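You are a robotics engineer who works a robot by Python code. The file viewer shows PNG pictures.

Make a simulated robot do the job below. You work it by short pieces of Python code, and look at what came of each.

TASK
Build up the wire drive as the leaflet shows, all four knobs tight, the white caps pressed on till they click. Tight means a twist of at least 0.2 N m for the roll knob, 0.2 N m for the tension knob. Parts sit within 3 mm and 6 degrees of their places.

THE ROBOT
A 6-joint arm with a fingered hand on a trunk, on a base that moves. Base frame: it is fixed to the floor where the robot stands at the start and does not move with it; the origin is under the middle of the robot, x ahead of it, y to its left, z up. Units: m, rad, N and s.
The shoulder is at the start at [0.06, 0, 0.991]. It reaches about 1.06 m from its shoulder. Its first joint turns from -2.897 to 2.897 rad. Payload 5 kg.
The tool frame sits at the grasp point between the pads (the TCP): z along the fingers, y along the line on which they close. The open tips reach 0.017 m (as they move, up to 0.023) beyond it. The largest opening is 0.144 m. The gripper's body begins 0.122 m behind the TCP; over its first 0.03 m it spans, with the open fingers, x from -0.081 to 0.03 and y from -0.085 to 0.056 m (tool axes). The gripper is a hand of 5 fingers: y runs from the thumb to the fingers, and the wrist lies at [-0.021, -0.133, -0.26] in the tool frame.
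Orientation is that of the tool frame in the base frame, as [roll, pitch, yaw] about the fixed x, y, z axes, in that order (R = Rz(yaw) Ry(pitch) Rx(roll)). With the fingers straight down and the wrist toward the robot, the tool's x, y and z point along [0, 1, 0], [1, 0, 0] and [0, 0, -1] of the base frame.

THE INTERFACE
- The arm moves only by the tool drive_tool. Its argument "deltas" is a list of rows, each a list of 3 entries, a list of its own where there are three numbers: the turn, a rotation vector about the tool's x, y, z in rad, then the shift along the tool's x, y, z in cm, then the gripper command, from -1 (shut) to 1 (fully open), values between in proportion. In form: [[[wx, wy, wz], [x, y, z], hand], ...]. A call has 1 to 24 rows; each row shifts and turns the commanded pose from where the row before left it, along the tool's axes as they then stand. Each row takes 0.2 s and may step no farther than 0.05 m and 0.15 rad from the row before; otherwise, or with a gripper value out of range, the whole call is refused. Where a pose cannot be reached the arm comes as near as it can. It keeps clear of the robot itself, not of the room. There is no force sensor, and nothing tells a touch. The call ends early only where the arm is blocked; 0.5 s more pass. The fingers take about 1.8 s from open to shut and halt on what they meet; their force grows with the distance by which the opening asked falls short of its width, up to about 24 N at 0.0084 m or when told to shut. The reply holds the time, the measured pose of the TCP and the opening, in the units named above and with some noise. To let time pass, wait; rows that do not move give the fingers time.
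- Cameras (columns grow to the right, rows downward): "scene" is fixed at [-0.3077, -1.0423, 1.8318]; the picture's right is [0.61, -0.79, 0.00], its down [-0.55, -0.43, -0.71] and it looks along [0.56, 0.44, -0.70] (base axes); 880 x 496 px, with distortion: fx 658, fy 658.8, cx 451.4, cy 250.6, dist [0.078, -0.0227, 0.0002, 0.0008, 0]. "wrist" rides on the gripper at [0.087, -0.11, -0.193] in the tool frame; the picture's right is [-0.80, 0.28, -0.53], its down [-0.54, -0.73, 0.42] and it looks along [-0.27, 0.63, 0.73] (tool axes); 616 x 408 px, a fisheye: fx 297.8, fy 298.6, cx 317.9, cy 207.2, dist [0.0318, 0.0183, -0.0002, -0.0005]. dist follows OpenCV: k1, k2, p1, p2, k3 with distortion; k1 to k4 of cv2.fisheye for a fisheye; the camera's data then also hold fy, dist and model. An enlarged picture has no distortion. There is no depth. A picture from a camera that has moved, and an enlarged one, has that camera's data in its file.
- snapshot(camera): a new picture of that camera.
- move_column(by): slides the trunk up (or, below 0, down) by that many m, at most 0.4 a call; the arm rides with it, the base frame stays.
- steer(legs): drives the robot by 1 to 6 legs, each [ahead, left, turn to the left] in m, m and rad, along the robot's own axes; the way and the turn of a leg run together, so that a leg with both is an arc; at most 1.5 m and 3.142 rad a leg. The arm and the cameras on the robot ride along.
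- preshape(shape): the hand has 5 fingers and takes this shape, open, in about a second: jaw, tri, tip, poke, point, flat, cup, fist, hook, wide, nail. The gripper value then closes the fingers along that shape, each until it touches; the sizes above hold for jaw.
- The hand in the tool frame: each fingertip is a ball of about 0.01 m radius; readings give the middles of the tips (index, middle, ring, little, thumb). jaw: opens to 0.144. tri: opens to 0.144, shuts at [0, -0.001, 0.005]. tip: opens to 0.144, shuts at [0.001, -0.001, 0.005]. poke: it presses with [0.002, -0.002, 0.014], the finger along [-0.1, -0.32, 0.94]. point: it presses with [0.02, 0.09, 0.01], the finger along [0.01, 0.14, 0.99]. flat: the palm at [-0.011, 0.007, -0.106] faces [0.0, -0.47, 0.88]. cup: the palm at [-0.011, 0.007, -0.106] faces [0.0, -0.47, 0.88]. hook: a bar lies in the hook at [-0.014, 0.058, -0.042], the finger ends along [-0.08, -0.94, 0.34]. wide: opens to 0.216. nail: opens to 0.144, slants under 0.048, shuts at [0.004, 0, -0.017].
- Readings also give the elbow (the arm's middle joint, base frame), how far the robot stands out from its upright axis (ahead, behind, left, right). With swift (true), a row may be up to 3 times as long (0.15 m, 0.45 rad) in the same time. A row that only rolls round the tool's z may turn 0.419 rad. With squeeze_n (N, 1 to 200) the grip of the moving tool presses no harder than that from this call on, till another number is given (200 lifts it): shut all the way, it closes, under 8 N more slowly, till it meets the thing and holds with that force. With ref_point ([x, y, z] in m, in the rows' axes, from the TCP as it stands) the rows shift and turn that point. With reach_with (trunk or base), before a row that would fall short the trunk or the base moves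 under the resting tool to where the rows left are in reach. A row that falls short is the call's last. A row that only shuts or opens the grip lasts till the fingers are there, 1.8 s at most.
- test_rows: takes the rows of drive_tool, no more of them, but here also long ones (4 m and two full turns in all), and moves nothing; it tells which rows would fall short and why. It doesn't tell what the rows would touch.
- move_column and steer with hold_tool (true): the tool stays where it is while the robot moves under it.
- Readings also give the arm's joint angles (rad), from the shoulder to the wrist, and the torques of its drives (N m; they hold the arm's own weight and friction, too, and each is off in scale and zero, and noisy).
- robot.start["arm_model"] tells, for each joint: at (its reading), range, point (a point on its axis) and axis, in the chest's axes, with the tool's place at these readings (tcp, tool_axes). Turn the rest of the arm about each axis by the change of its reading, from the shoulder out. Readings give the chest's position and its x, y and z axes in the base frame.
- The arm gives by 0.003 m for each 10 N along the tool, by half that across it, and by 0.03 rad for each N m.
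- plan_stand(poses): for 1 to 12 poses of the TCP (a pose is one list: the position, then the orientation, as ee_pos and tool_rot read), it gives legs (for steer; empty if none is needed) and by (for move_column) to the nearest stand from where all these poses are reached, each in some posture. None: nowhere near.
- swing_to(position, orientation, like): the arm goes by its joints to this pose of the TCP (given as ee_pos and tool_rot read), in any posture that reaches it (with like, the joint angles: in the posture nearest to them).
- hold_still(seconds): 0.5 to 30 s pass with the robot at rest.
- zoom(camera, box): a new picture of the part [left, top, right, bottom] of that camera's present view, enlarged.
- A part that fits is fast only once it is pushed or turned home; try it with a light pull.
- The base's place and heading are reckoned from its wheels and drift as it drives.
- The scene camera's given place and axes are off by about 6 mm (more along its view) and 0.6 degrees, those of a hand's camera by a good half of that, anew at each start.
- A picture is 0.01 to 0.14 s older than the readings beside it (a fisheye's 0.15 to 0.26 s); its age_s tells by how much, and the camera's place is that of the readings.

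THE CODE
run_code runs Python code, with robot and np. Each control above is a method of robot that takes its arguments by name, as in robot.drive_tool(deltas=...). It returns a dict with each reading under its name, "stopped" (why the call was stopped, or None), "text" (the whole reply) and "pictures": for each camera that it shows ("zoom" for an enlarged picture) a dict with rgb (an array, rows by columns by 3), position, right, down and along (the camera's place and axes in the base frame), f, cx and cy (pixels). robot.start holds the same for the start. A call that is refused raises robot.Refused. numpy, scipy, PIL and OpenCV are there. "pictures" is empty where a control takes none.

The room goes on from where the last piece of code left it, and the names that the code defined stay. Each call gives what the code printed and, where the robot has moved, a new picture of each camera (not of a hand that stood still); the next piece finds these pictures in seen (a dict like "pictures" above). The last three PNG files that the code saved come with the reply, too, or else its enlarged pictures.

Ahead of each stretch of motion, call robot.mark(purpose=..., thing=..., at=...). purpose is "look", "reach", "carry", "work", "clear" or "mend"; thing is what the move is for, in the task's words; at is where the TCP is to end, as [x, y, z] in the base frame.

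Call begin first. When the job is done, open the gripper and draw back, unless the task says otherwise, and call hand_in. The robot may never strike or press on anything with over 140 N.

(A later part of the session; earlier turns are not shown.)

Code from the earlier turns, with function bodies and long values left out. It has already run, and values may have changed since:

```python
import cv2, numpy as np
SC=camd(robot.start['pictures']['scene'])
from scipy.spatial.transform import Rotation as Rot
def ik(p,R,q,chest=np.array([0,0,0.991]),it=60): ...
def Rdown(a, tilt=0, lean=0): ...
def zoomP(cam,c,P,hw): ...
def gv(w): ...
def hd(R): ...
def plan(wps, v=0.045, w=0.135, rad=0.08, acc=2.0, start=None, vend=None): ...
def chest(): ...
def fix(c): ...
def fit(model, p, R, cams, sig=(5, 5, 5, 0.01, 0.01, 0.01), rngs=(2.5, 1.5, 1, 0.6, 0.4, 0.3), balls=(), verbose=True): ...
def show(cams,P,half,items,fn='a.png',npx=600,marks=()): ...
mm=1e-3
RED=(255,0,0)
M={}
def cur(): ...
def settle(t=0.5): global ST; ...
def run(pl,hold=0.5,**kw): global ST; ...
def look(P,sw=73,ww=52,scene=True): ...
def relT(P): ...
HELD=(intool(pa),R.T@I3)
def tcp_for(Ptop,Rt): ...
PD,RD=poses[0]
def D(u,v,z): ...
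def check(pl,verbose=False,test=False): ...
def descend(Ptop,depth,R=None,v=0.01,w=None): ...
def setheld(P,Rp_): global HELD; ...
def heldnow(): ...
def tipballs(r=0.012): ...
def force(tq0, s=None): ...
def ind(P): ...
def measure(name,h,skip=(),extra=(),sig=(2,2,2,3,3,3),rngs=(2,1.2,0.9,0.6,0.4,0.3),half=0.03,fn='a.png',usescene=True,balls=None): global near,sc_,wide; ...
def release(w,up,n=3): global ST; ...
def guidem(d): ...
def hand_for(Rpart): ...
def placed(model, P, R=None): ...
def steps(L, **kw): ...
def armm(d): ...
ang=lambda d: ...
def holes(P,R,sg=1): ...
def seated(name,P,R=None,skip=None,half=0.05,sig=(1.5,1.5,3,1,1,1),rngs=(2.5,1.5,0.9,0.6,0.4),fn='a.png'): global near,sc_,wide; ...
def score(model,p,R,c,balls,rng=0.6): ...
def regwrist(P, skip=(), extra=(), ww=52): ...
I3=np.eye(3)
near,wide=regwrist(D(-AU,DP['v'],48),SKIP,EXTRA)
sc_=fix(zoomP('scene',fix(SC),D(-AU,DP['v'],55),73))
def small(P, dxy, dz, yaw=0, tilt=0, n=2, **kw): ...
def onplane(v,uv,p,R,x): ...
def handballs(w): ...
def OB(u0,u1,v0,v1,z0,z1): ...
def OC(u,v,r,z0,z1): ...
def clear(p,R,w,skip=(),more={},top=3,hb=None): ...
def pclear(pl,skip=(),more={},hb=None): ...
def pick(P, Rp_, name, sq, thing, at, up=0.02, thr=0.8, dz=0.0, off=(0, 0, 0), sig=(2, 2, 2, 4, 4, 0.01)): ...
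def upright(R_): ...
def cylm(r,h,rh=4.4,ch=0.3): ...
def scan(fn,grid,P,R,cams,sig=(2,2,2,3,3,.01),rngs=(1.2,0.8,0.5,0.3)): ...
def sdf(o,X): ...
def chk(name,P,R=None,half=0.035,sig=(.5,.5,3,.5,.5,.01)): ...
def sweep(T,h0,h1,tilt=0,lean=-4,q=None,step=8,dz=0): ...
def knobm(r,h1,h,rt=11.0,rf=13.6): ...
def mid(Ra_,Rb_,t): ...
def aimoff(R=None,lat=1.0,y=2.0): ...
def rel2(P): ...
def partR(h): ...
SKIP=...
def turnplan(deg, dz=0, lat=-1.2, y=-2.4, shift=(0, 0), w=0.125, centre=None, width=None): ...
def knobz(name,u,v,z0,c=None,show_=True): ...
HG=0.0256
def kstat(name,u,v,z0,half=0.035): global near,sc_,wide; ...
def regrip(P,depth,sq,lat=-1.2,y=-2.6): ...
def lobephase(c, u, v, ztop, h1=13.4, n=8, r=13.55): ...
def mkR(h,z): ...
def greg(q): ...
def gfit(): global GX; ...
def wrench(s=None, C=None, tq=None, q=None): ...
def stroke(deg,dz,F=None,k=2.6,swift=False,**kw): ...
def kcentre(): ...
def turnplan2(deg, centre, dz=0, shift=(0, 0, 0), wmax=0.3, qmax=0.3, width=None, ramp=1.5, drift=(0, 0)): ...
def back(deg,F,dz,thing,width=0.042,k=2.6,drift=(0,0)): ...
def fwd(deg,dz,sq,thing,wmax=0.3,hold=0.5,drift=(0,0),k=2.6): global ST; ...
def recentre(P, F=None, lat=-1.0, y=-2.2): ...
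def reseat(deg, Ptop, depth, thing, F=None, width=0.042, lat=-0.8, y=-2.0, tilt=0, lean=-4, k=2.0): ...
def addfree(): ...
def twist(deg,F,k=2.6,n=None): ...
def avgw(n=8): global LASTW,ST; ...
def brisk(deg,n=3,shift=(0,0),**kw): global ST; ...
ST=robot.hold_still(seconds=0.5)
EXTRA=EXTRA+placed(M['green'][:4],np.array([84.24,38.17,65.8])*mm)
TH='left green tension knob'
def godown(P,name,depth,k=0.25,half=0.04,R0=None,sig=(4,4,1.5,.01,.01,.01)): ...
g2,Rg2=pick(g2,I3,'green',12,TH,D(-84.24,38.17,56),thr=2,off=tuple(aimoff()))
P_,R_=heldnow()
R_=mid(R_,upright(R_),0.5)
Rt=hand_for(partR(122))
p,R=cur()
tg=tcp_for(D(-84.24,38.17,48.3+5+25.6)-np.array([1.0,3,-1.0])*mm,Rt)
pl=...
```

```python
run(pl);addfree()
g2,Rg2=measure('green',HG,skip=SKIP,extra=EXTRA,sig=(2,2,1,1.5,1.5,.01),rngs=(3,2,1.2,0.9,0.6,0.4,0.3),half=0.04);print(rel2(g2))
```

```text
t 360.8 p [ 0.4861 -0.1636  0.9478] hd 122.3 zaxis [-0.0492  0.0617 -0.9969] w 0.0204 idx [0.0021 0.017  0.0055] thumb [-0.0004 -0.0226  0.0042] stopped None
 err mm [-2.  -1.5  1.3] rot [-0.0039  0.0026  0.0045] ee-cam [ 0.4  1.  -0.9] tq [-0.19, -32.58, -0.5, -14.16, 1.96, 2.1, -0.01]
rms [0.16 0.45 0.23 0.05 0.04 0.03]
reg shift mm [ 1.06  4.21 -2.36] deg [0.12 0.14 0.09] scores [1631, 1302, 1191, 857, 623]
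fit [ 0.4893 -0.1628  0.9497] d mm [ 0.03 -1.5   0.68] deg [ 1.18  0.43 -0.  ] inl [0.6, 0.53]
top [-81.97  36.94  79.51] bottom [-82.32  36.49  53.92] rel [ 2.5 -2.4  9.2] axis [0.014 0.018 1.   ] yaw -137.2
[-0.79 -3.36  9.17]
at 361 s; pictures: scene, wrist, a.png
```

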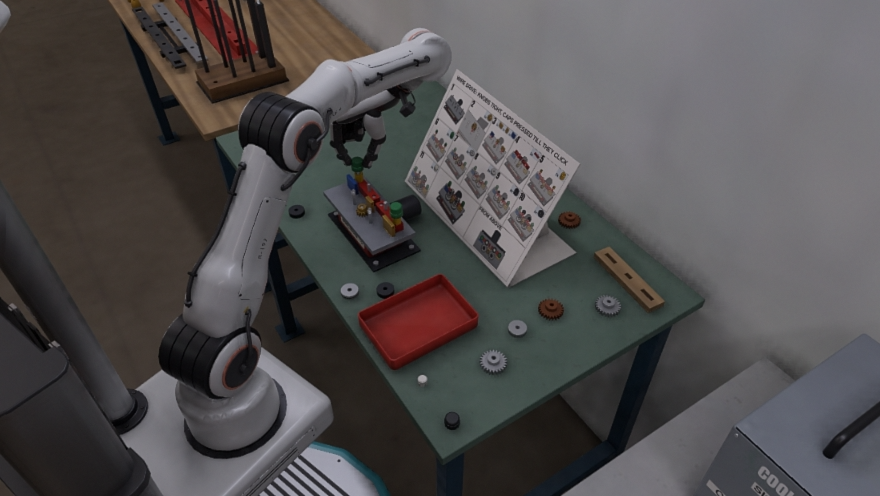

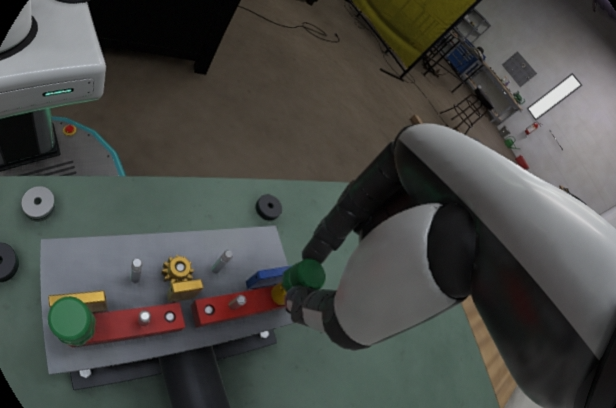

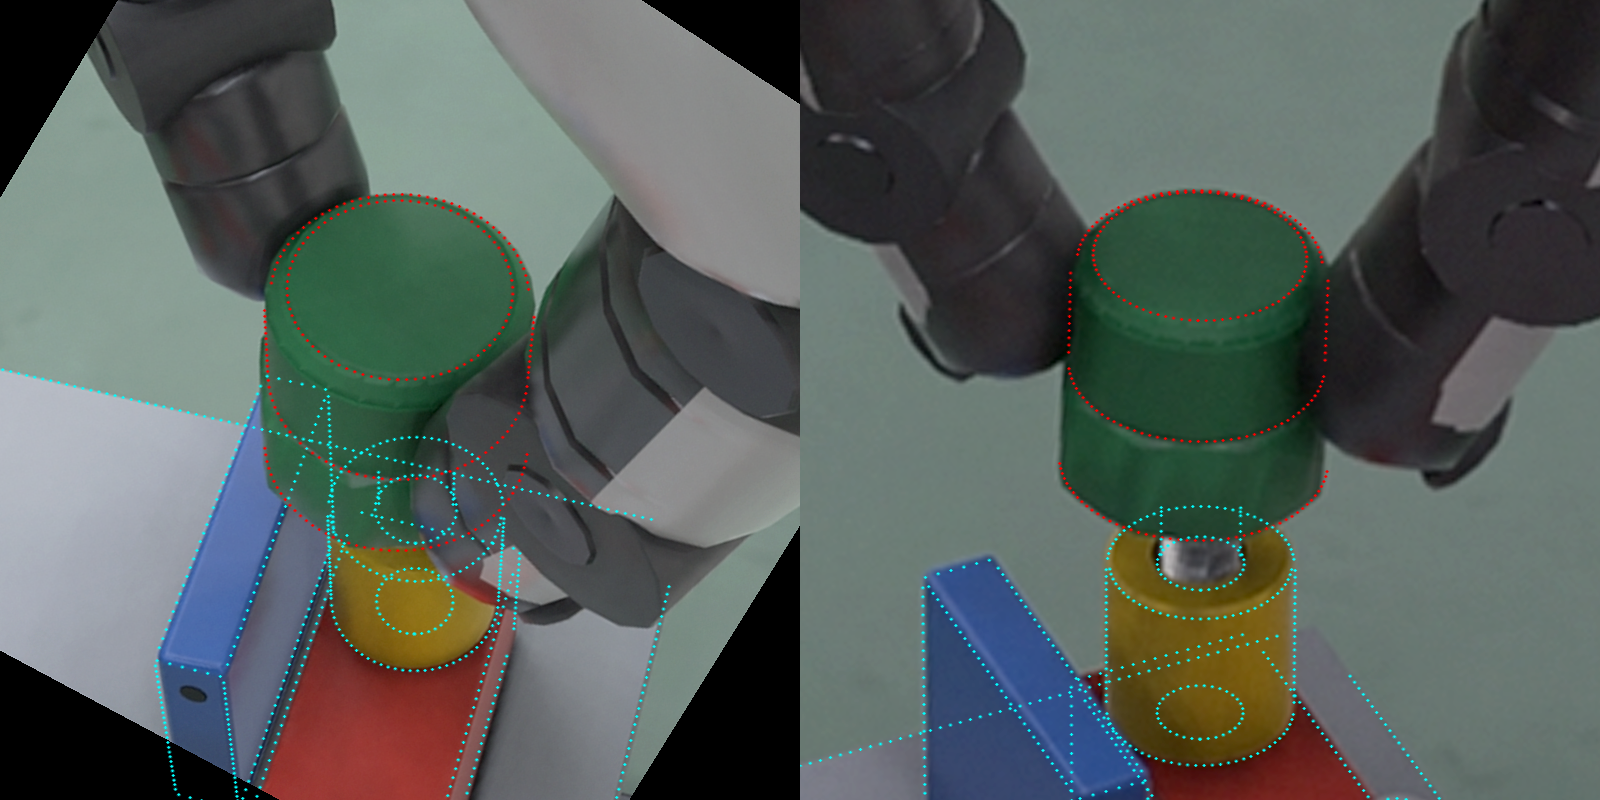

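```python
steps([[-1.2,0.9,-1.8],[-0.6,0.5,-2.2]])
g2,Rg2=measure('green',HG,skip=SKIP,extra=EXTRA,sig=(2,2,.6,1.5,1.5,.01),half=0.04);print(rel2(g2))
```

```text
t 362.0 p [ 0.4878 -0.1615  0.9433] hd 122.3 zaxis [-0.048   0.0622 -0.9969] w 0.0204 idx [0.0021 0.017  0.0055] thumb [-0.0004 -0.0226  0.0042] stopped None
 err mm [-1.3 -3.4  1.8] rot [-0.0016 -0.0036 -0.0014] ee-cam [-0.4 -0.4  0.2] tq [-0.15, -33.3, -0.62, -13.79, 1.94, 2.05, 0.0]
reg shift mm [ 0.39  4.22 -1.62] deg [0.1  0.23 0.09] scores [1616, 1124, 747, 661, 520]
fit [ 0.4904 -0.1606  0.9458] d mm [ 0.01  0.05 -0.11] deg [ 0.09  0.09 -0.  ] inl [0.58, 0.53]
top [-84.33  37.28  75.63] bottom [-84.71  36.76  50.04] rel [ 2.5 -2.4  9.1] axis [0.015 0.02  1.   ] yaw -137.2
[-0.83 -3.33  9.05]
at 362 s; pictures: scene, wrist, a.png
```

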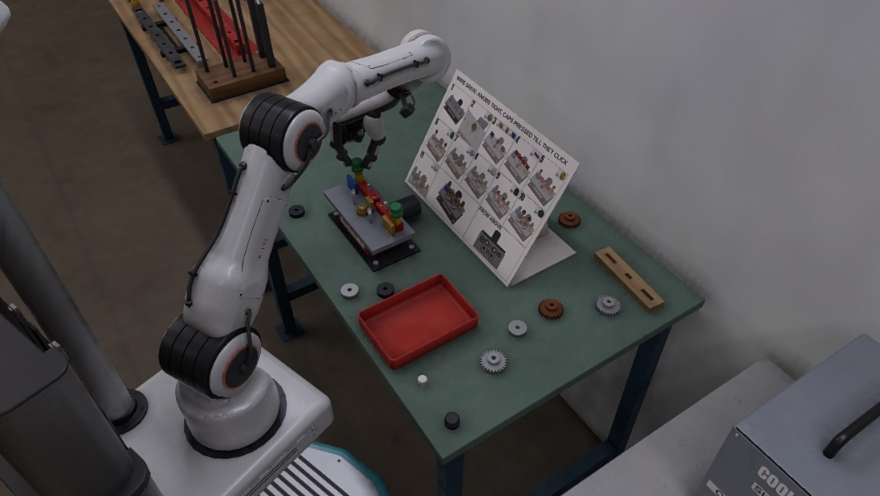

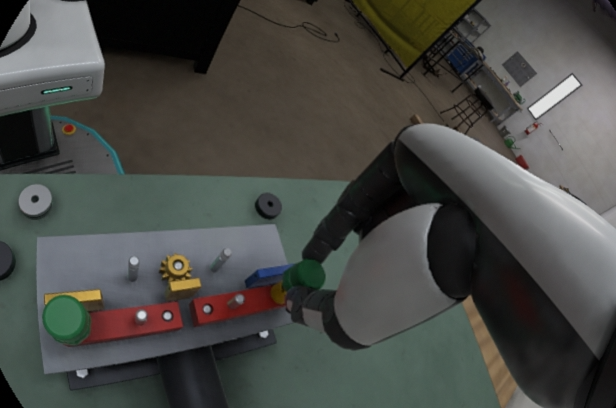

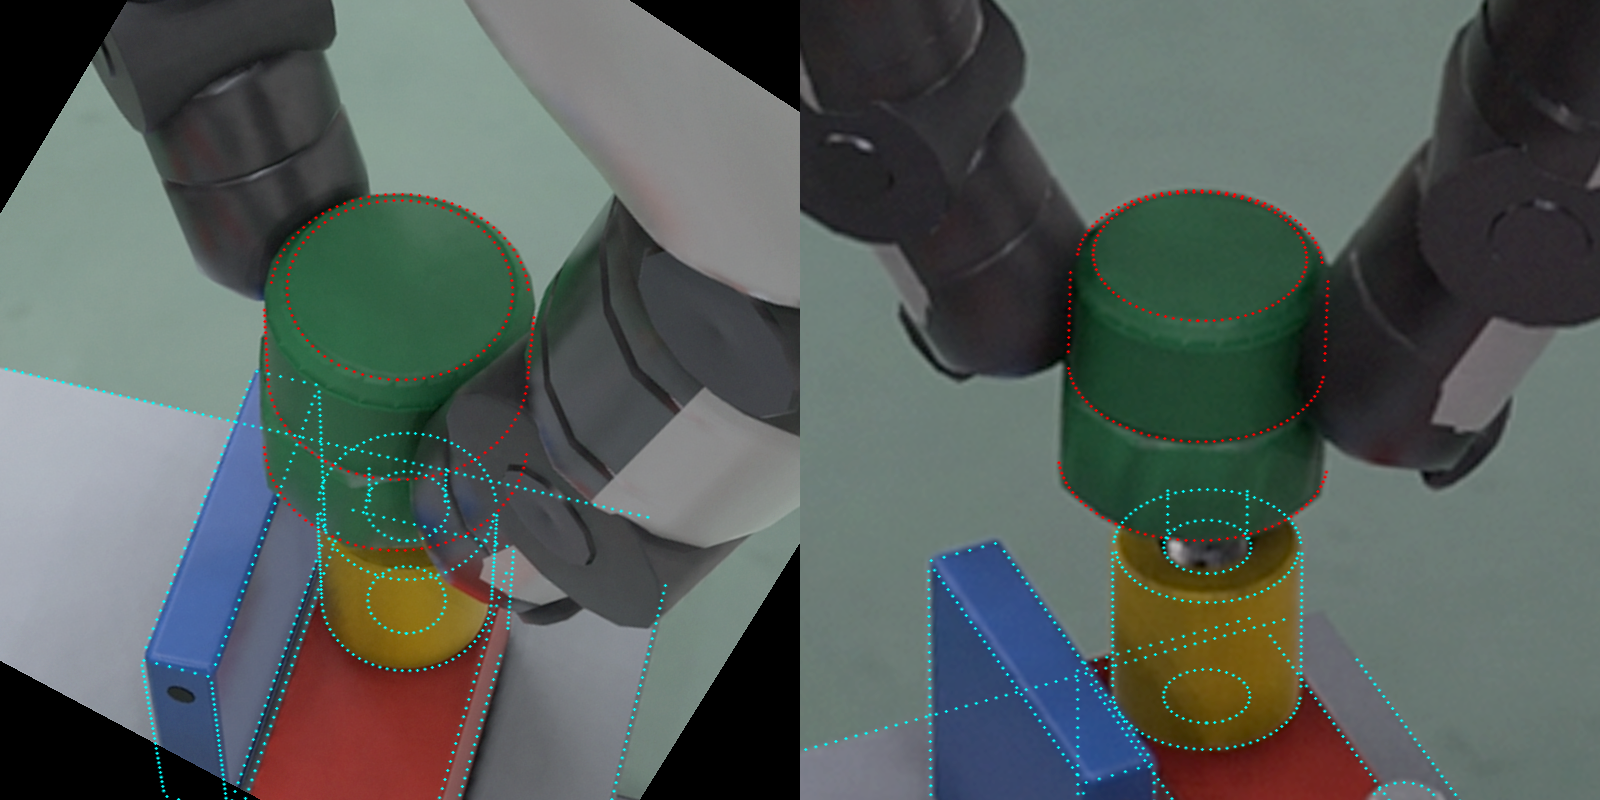

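```python
steps([[0.15,1.15,-0.5],[0,0,-3],[0,0,-3.4]]);F,tw=wrench()
g2,Rg2=measure('green',HG,skip=SKIP,extra=EXTRA,sig=(2,2,1,2,2,.01),half=0.04);print(rel2(g2))
```

```text
t 363.5 p [ 0.4892 -0.1622  0.9378] hd 122.3 zaxis [-0.0477  0.062  -0.9969] w 0.0196 idx [0.0012 0.0182 0.0058] thumb [ 0.0017 -0.0214  0.0035] stopped None
 err mm [-0.1 -4.4  3.1] rot [-0.002  -0.0043 -0.0016] ee-cam [-1.   0.1  0.4] tq [0.39, -31.1, -0.46, -11.83, 1.39, 2.05, 0.05]
F uvz [-1.7  1.6  2.9] twist -0.02 +- 0.06 res [ 1.4 -0.   1.7  1.1  0.2 -0.6]
reg shift mm [ 0.01  4.39 -1.41] deg [0.13 0.11 0.07] scores [1577, 1106, 700, 642, 464]
fit [ 0.4913 -0.1608  0.9409] d mm [-0.07  0.31  0.29] deg [-0.59 -1.05 -0.  ] inl [0.48, 0.48]
top [-84.44  38.17  70.69] bottom [-84.74  38.24  45.1 ] rel [ 2.4 -2.1  9.3] axis [ 0.012 -0.003  1.   ] yaw -137.2
[-0.91 -3.01  9.35]
at 364 s; pictures: scene, wrist, a.png
```

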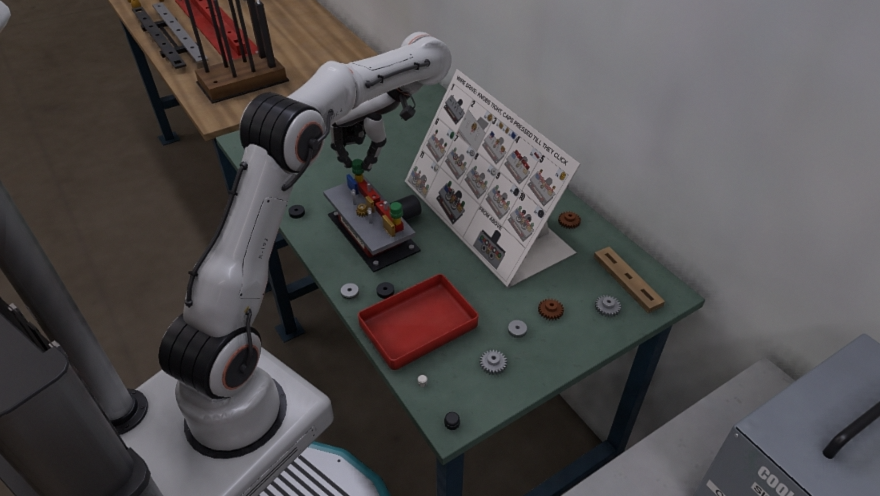

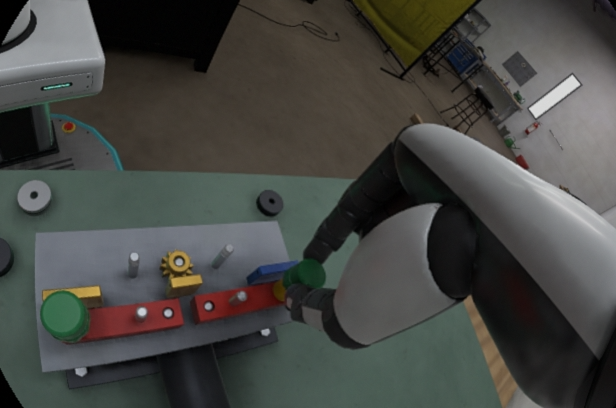

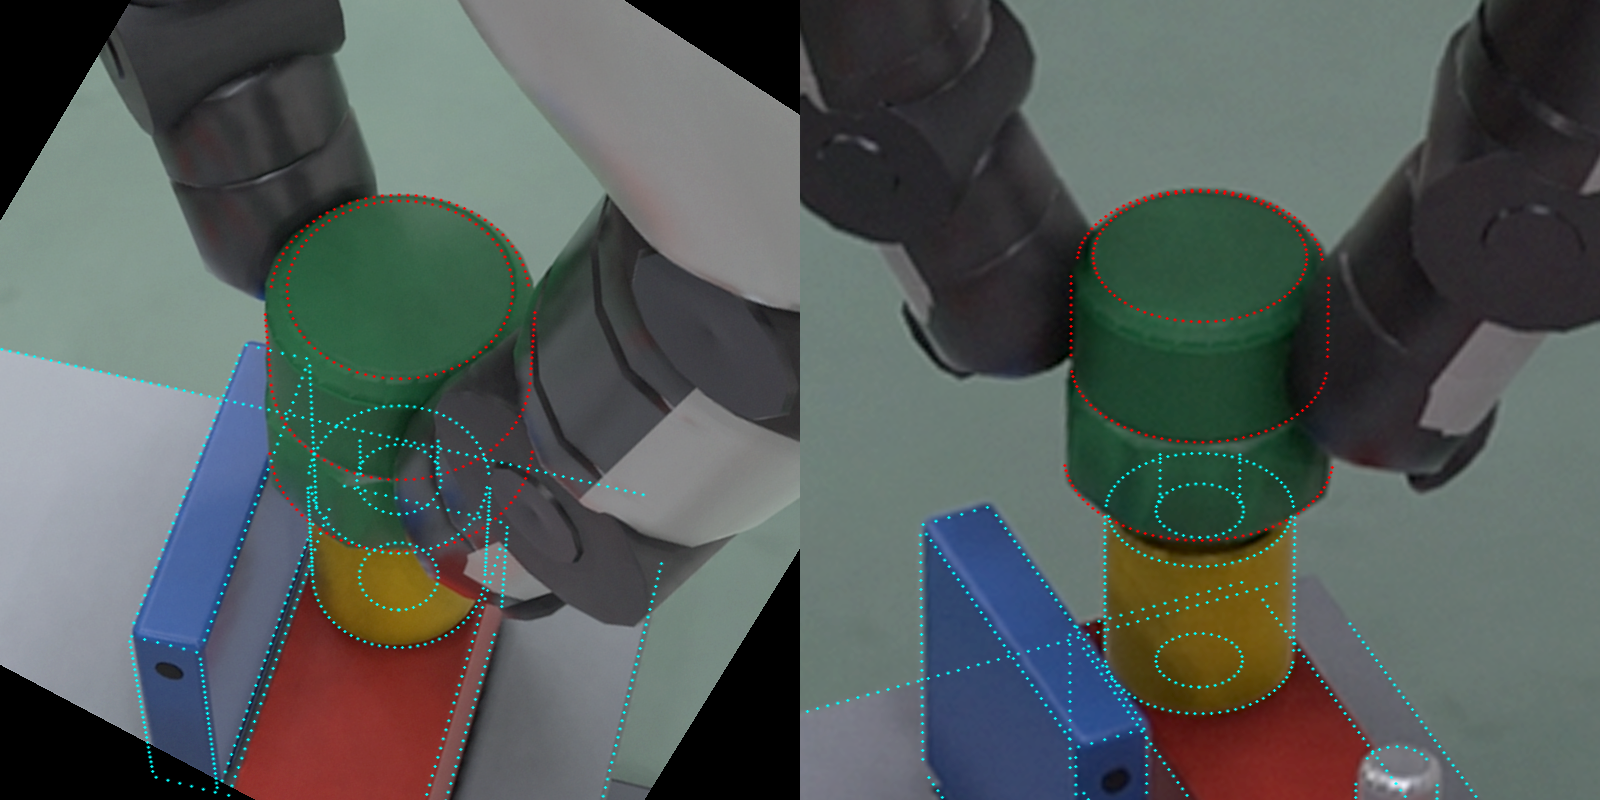

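```python
KL=[(0,near,sc_)];knobz('green',-84.24,38.17,70.8)
robot.mark(purpose='work',thing=TH,at=list(kcentre()))
pl=turnplan2(-236,kcentre(),dz=-1.0,wmax=0.24,qmax=0.3,shift=(F[0]/3,F[1]/3,0));assert check(pl);pclear(pl,skip=['tL'])
run(pl,swift=True);F,tw=wrench()
P2=kstat('green',-84.24,38.17,70);KL.append((236,near,sc_))
```

```text
knob top z 71.04 score 90
rows 23 ikerr 0.0000 maxdq 0.29 sv 0.043 q4 1.01..2.05 q [-0.56  0.75  0.    1.01 -1.48  2.6   1.43] leaf ('wrist', np.float64(0.133))
least clearance [((12.0, 'thumb', 'slL'), 1), ((12.0, 'thumb', 'slL'), 1), ((12.0, 'thumb', 'slL'), 2)]
t 369.1 p [ 0.4892 -0.1642  0.9362] hd -113.9 zaxis [-0.0214 -0.0671 -0.9975] w 0.0181 idx [0.0013 0.0181 0.0056] thumb [ 0.0001 -0.0215  0.0046] stopped None
 err mm [ 0.3 -4.3  0.8] rot [ 0.0044 -0.0043 -0.0034] ee-cam [-1.2  1.2  0.7] tq [-0.32, -32.6, -0.61, -11.81, -1.29, 0.19, -0.17]
F uvz [-1.7  2.4  2. ] twist -0.06 +- 0.05 res [-0.3  0.6 -0.1 -0.4  0.2 -0. ]
reg shift mm [ 0.61 -0.71 -0.53] deg [ 0.16  0.37 -0.01] scores [1506, 1505, 1503, 1500, 483]
knob top z 69.84 score 27
wrist z 69.85 in hand lat,y,z [-1.03 -3.52  9.23]
at 369 s; pictures: scene, wrist, a.png
```

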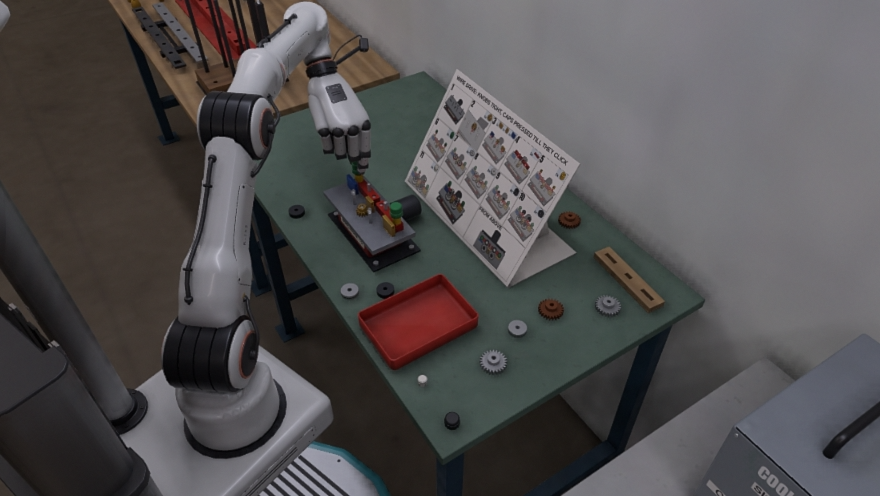

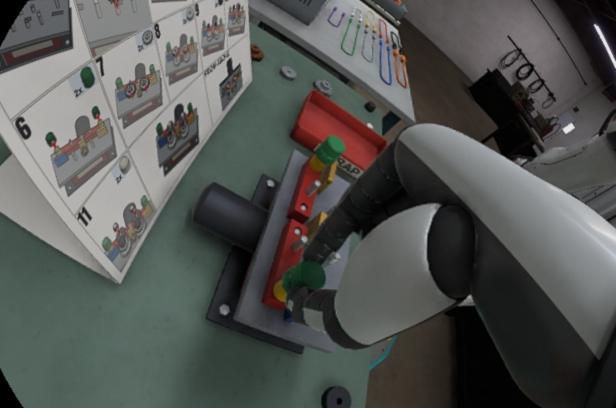

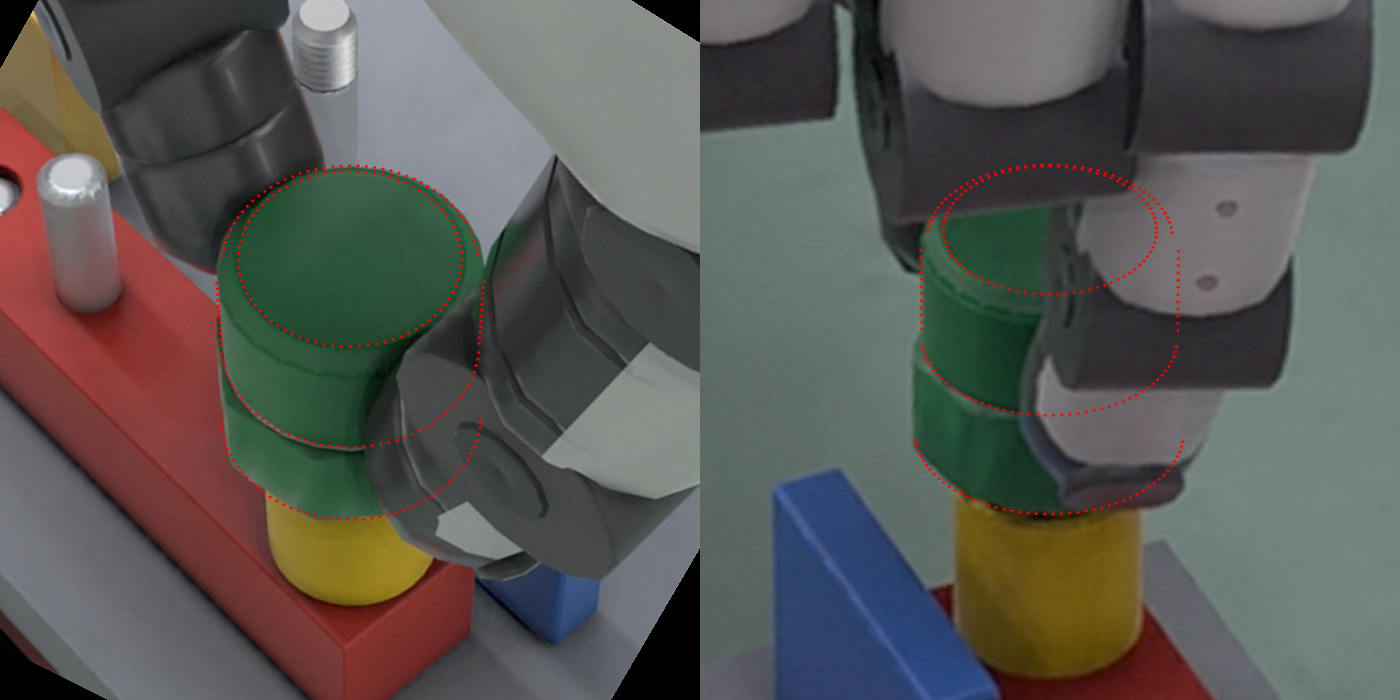

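```python
def swingplan(deg,shift,tilt,lean,width,wmax=0.3,qmax=0.36,drift=(0,0,0),ramp=1.5,blend=70):
    # swing the open hand about the knob and ease it to the given tilt and lean
    p,R=cur();C=kcentre();h=hd(R);c=R.T@(C-p);cp,cR=chest();q=np.array(ST['joint angles']);N=int(abs(deg)/2)+2;ts=np.linspace(0,1,N);cost=[0]
    eR=Rot.from_matrix(Rdown(h,tilt,lean).T@R).as_rotvec()
    def pose(t):
        k=min(1,t*abs(deg)/min(blend,abs(deg)));R_=Rdown(h+deg*t,tilt,lean)@Rot.from_rotvec(eR*(1-k)).as_matrix()
        return C+RD@(np.array(shift)*min(1,t*abs(deg)/min(25,abs(deg)))+np.array(drift)*t)*mm-R_@c,R_
    Rp=R
    for t in ts[1:]:
        a,b=pose(t);q2,e,sv=ik(cR.T@(a-cp),cR.T@b,q,np.zeros(3));cost.append(max(np.abs(q2-q).max()/qmax if t>ts[1] else 0,Rot.from_matrix(Rp.T@b).magnitude()/wmax));q=q2;Rp=b
    s=np.cumsum(cost);n=min(24,max(2,int(np.ceil(s[-1]+ramp))));k=np.arange(n)+0.5;sp=np.minimum(1,np.minimum(k,n-k)/ramp);tt=np.interp(np.r_[0,np.cumsum(sp/sp.sum())]*s[-1],s,ts)
    PP,RM=zip(*[pose(t) for t in tt])
    rows=[[Rot.from_matrix(RM[i].T@RM[i+1]).as_rotvec().round(6).tolist(),(100*RM[i].T@(PP[i+1]-PP[i])).round(4).tolist(),gv(width)] for i in range(n)]
    return dict(rows=rows,P=np.array(PP),R=np.array(RM),w=width)
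def back2(to,P,F,depth,thing,tilt=0,lean=6,width=0.042,lat=-0.9,y=-2.4,skip=(),drift=(0,0,0),go=True):
    h=hd(cur()[1]);deg=(to-h)%360
    r=rel2(P);sh=RD.T@aimoff(cur()[1],r[0]-lat,r[1]-y)/mm+np.r_[F[:2]/5.5,r[2]-depth+F[2]/2.5]
    pl=swingplan(deg,sh,tilt,lean,width,drift=drift);ok=check(pl);pclear(pl,skip=skip);print('shift',sh.round(1))
    assert ok
    if go:
        robot.mark(purpose='reach',thing=thing,at=list(pl['P'][-1]));release(width,0);run(pl,swift=True,hold=0)
    return pl
back2(137,P2,F,10.0,TH,skip=['tL'],y=-1.8)
settle(0.5);addfree();P2=kstat('green',-84.24,38.17,70);KL.append((236,near,sc_))
```

```text
rows 18 ikerr 0.0000 maxdq 0.35 sv 0.054 q4 1.09..1.86 q [-0.24  0.62  0.    1.16 -0.24  2.05 -2.86] leaf ('idx', np.float64(0.145))
least clearance [((11.4, 'inail', 'apL'), 0), ((11.4, 'inail', 'apL'), 0), ((13.9, 'inail', 'apL'), 1)]
shift [-2.   0.5  0. ]
t 375.0 p [ 0.4887 -0.1578  0.9335] hd 137.0 zaxis [ 0.0831 -0.0767 -0.9936] w 0.0423 idx [-0.0003  0.0315  0.0066] thumb [-0.0012 -0.0332  0.0038] stopped None
 err mm [-2.1  2.4 -1.9] rot [-0.0054 -0.0067 -0.0008] ee-cam [ 0.9 -1.7  0.9] tq [-0.04, -32.62, -0.44, -14.08, 1.39, 1.67, -0.04]
rms [0.16 0.44 0.23 0.05 0.04 0.03]
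reg shift mm [ 1.77  3.44 -3.41] deg [0.24 0.22 0.15] scores [1565, 1551, 1361, 1057, 1011]
knob top z 70.17 score 109
wrist z 69.74 in hand lat,y,z [ 2.19 -3.51 12.51]
at 376 s; pictures: scene, wrist, a.png
```

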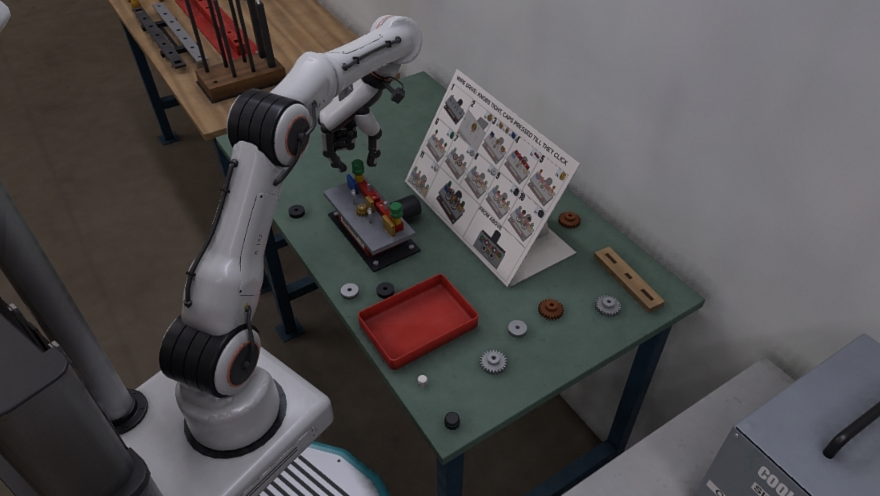

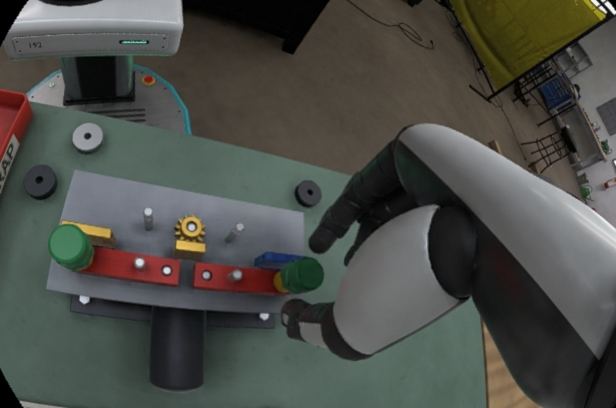

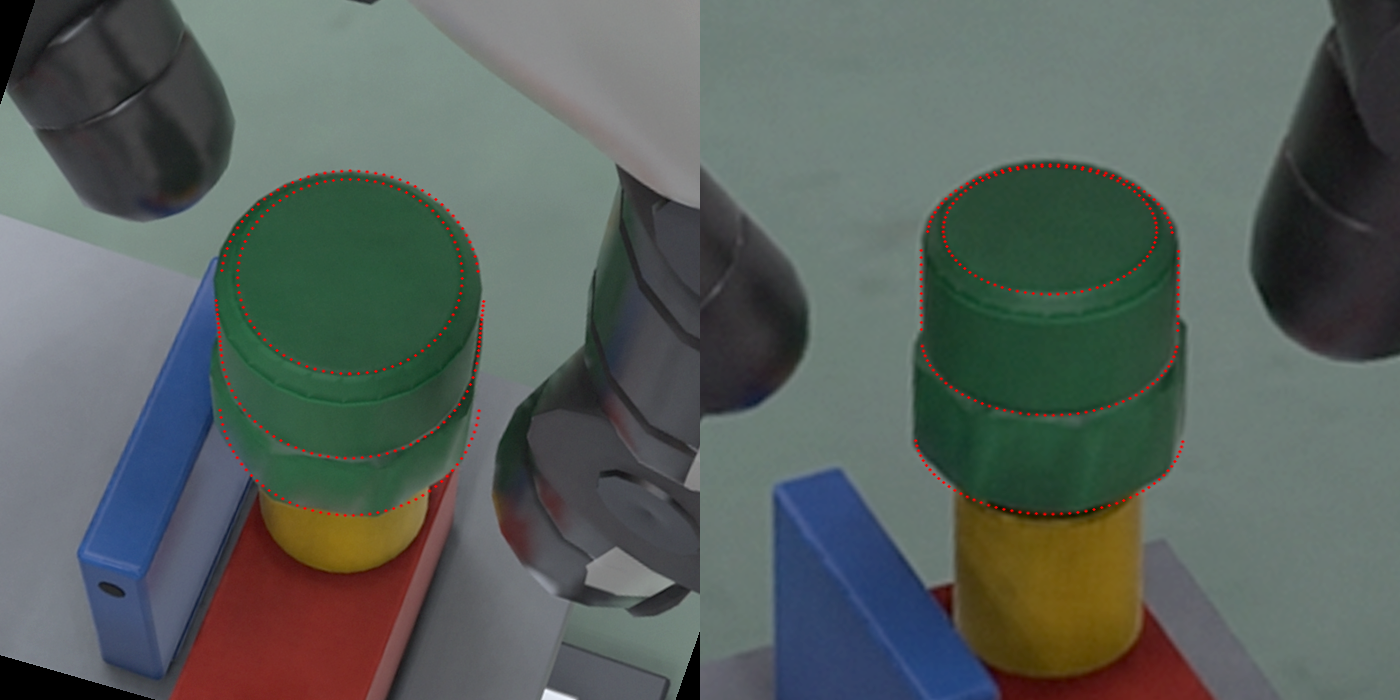

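```python
def fwd2(deg,P,depth,sq,thing,dz=None,lat=-0.9,y=-2.4,drift=(0,0),k=2.6,skip=(),wmax=0.3,hold=0.5):
    robot.mark(purpose='work',thing=thing,at=list(kcentre()))
    regrip(P,depth,sq,lat=lat,y=y);print('closed:',end=' ');F,_=wrench();F=F*np.clip(np.linalg.norm(F[:2])-1,0,1)
    pl=turnplan2(deg,kcentre(),dz=deg*1.25/360 if dz is None else dz,wmax=wmax,qmax=0.36,width=0,drift=drift,shift=(F[0]/k,F[1]/k,0))
    assert check(pl);pclear(pl,skip=skip)
    run(pl,swift=True,hold=hold);return wrench()
F,tw=fwd2(-328,P2,10.5,12,TH,skip=['tL'])
P2=kstat('green',-84.24,38.17,69);KL.append((564,near,sc_))
```

```text
t 377.0 p [ 0.4874 -0.1612  0.9366] hd 137.1 zaxis [ 0.0779 -0.0764 -0.994 ] w 0.0201 idx [0.0009 0.0193 0.0055] thumb [ 0.0004 -0.0233  0.0041] stopped None
 err mm [-0.8 -2.8  2.5] rot [-0.0007 -0.0033 -0.0012] ee-cam [ 0.1 -0.4  0.1] tq [1.14, -32.5, -0.3, -14.47, 1.04, 1.52, -0.07]
closed: F uvz [-1.1 -1.2 -0.8] twist -0.05 +- 0.06 res [ 1.7  1.3  0.1  1.   0.5 -0.6]
rows 23 ikerr 0.0000 maxdq 0.34 sv 0.045 q4 0.97..1.87 q [-0.32  0.72  0.    1.   -0.65  2.41  2.76] leaf ('idx', np.float64(0.148))
least clearance [((11.3, 'idx', 'slL'), 7), ((11.3, 'idx', 'slL'), 7), ((11.3, 'idx', 'slL'), 8)]
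t 382.9 p [ 0.4874 -0.1629  0.9359] hd 169.1 zaxis [ 0.1054 -0.0256 -0.9941] w 0.0193 idx [0.0011 0.0189 0.0055] thumb [ 0.0004 -0.0233  0.0041] stopped None
 err mm [ 1.  -1.   0.4] rot [-0.0034  0.0024  0.0008] ee-cam [-1.1  1.7 -0.1] tq [-0.24, -35.83, -0.55, -14.55, 0.82, 1.3, -0.11]
F uvz [ 2.  -2.  -1.2] twist 0.02 +- 0.06 res [-0.3 -1.1  0.7  0.1 -0.4  0.2]
reg shift mm [-0.4   2.92 -1.5 ] deg [0.3  0.28 0.11] scores [1485, 1484, 1484, 524, 493]
knob top z 68.95 score 88
wrist z 69.50 in hand lat,y,z [-0.57 -2.81 10.  ]
at 383 s; pictures: scene, wrist, a.png
```

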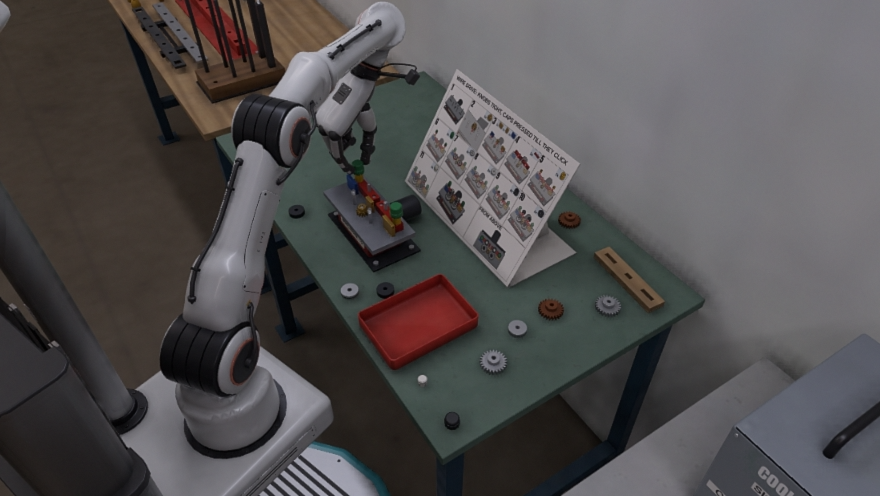

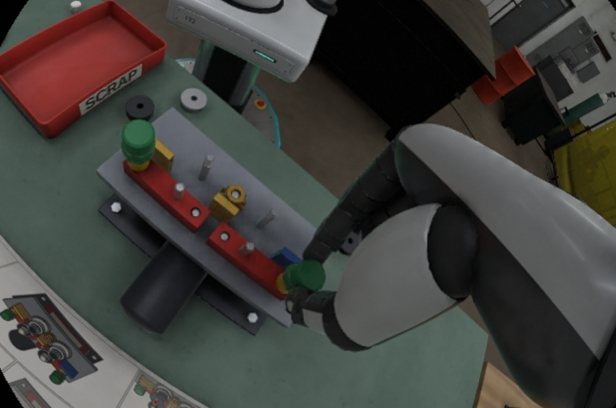

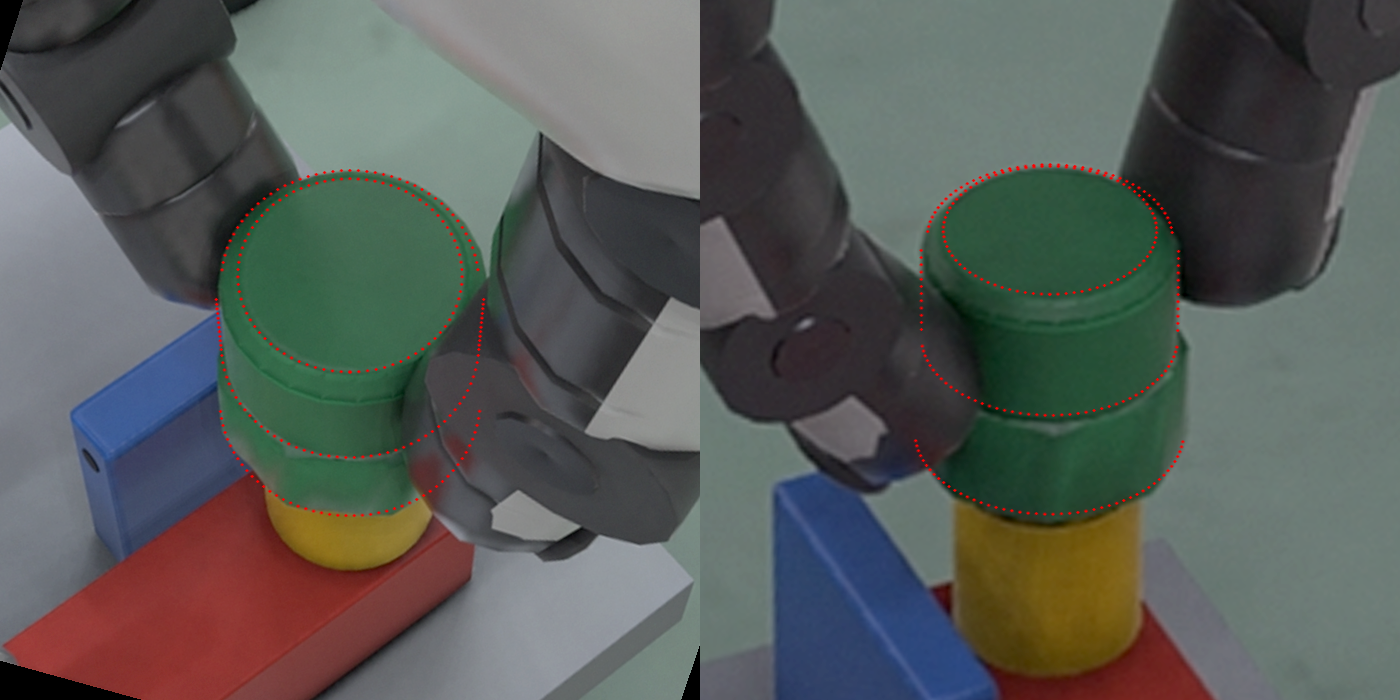

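```python
def cycle(name,u,v,z,P2,F,thing,to=137,deg=-328,depth=10.5,lean=6,skip=(),sq=12,lat=-0.9,y=-2.4):
    back2(to,P2,F,depth,thing,skip=skip,lean=lean,lat=lat,y=y)
    settle(0.5);P2=kstat(name,u,v,z)
    r=rel2(P2);assert abs(r[0]-lat)<4.5 and abs(r[1]-y)<4.5 and abs(r[2]-depth)<4
    F,tw=fwd2(deg,P2,depth,sq,thing,skip=skip,lat=lat,y=y)
    z+=deg*1.25/360;P2=kstat(name,u,v,z);KL.append((z,near,sc_));return z,P2,F,tw
z=69.2
for i in range(2):
    z,P2,F,tw=cycle('green',-84.24,38.17,z,P2,F,TH,skip=['tL'])
    if np.linalg.norm(F[:2])>8 or tw>0.15: break
```

```text
rows 23 ikerr 0.0000 maxdq 0.34 sv 0.043 q4 0.96..1.88 q [-0.24  0.61  0.    1.17 -0.23  2.04 -2.86] leaf ('idx', np.float64(0.147))
least clearance [((6.7, 'inail', 'apL'), 5), ((6.7, 'inail', 'apL'), 5), ((9.1, 'idx', 'apL'), 4)]
shift [ 0.6  0.1 -1. ]
t 390.4 p [ 0.4875 -0.1611  0.9361] hd 136.7 zaxis [ 0.0888 -0.075  -0.9932] w 0.0439 idx [-0.0002  0.0318  0.0064] thumb [ 0.0004 -0.0329  0.0035] stopped None
 err mm [-0.2 -1.3  2.7] rot [-0.0034 -0.0128 -0.0042] ee-cam [0.2 0.1 0. ] tq [-0.59, -32.46, -0.67, -13.95, 1.35, 1.67, -0.07]
reg shift mm [ 1.    3.87 -1.81] deg [0.11 0.23 0.18] scores [1630, 1387, 1079, 781, 742]
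knob top z 69.03 score 100
wrist z 69.18 in hand lat,y,z [-1.1  -2.86 10.66]
t 392.6 p [ 0.4868 -0.1623  0.9353] hd 136.7 zaxis [ 0.0838 -0.0758 -0.9936] w 0.0216 idx [0.0012 0.0194 0.0067] thumb [ 0.     -0.0232  0.0046] stopped None
 err mm [-0.9 -4.   1.9] rot [-0.0009 -0.0033 -0.0038] ee-cam [0.3 0.8 0.6] tq [-0.21, -32.61, -0.34, -13.99, 1.5, 1.82, -0.07]
closed: F uvz [ 0.2  0.4 -0.1] twist -0.07 +- 0.06 res [ 0.8  0.2  0.4  0.5  0.1 -0.3]
rows 23 ikerr 0.0000 maxdq 0.34 sv 0.047 q4 0.99..1.87 q [-0.32  0.71  0.    1.02 -0.63  2.39  2.77] leaf ('idx', np.float64(0.147))
least clearance [((9.5, 'inail', 'slL'), 6), ((9.6, 'inail', 'slL'), 5), ((9.6, 'inail', 'slL'), 5)]
t 398.2 p [ 0.4862 -0.163   0.9337] hd 168.8 zaxis [ 0.1135 -0.0219 -0.9933] w 0.023 idx [0.0006 0.0182 0.0054] thumb [-0.0007 -0.024   0.0042] stopped None
 err mm [ 0.3  0.3 -0.4] rot [-0.0034 -0.0009  0.0015] ee-cam [1.5 1.2 0.7] tq [1.91, -33.7, -0.64, -10.34, -0.35, 2.1, 0.4]
F uvz [-7.   3.6  1.9] twist -0.01 +- 0.06 res [ 1.  -1.9  1.6  1.1 -0.5 -0.2]
reg shift mm [ 0.01  2.81 -1.34] deg [0.18 0.22 0.11] scores [1453, 1453, 1453, 521, 467]
knob top z 67.91 score 90
wrist z 68.51 in hand lat,y,z [-0.9  -3.44 10.98]
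rows 23 ikerr 0.0000 maxdq 0.34 sv 0.044 q4 0.97..1.87 q [-0.24  0.62  0.    1.17 -0.23  2.04 -2.86] leaf ('idx', np.float64(0.146))
least clearance [((8.0, 'inail', 'apL'), 5), ((8.0, 'inail', 'apL'), 5), ((10.0, 'inail', 'apL'), 4)]
shift [-1.4  1.7  1.2]
t 404.8 p [ 0.49   -0.1631  0.9342] hd 136.9 zaxis [ 0.0794 -0.0698 -0.9944] w 0.0427 idx [0.0006 0.0321 0.006 ] thumb [ 0.0001 -0.0324  0.0041] stopped None
 err mm [ 0.8 -4.7  0.5] rot [ 0.0016 -0.0031 -0.0019] ee-cam [-0.4  0.7 -0.4] tq [-0.39, -32.27, -0.58, -13.94, 1.29, 1.76, -0.01]
reg shift mm [ 0.48  2.72 -2.95] deg [0.1  0.27 0.16] scores [1559, 1556, 1481, 867, 852]
knob top z 67.95 score 105
wrist z 68.21 in hand lat,y,z [ 0.29 -1.34 11.22]
t 407.1 p [ 0.4873 -0.1605  0.9341] hd 137.0 zaxis [ 0.0769 -0.0679 -0.9947] w 0.0217 idx [0.0007 0.019  0.0061] thumb [-0.0001 -0.0225  0.0036] stopped None
 err mm [-0.9 -2.   1.5] rot [-0.0005 -0.0014 -0.0034] ee-cam [-0.1 -1.8  0.8] tq [0.55, -33.12, -0.49, -14.44, 1.23, 1.58, -0.07]
closed: F uvz [-0.4 -0.9 -0.8] twist -0.05 +- 0.06 res [ 0.7  0.2  0.3  0.5  0.1 -0.2]
rows 23 ikerr 0.0000 maxdq 0.34 sv 0.045 q4 0.97..1.88 q [-0.31  0.72  0.    1.01 -0.64  2.41  2.75] leaf ('idx', np.float64(0.147))
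least clearance [((9.1, 'idx', 'slL'), 6), ((9.1, 'idx', 'slL'), 7), ((9.1, 'idx', 'slL'), 7)]
t 412.6 p [ 0.4866 -0.1635  0.9346] hd 168.7 zaxis [ 0.1026 -0.0192 -0.9945] w 0.0186 idx [0.001  0.0173 0.006 ] thumb [-0.0019 -0.024   0.0041] stopped None
 err mm [ 0.2 -2.   1.6] rot [-0.0031 -0.0002 -0.0049] ee-cam [-0.7  1.4 -0.4] tq [1.59, -33.97, -0.51, -11.58, 0.08, 1.52, 0.16]
F uvz [-3.4  0.7  2. ] twist 0.01 +- 0.06 res [ 2.1 -1.8  1.9  1.7 -0.3 -0.5]
reg shift mm [-1.    2.49 -2.29] deg [0.05 0.37 0.11] scores [1475, 1475, 1237, 558, 470]
knob top z 66.78 score 91
wrist z 67.23 in hand lat,y,z [-1.8  -3.94  9.8 ]
at 413 s; pictures: scene, wrist, a.png
```

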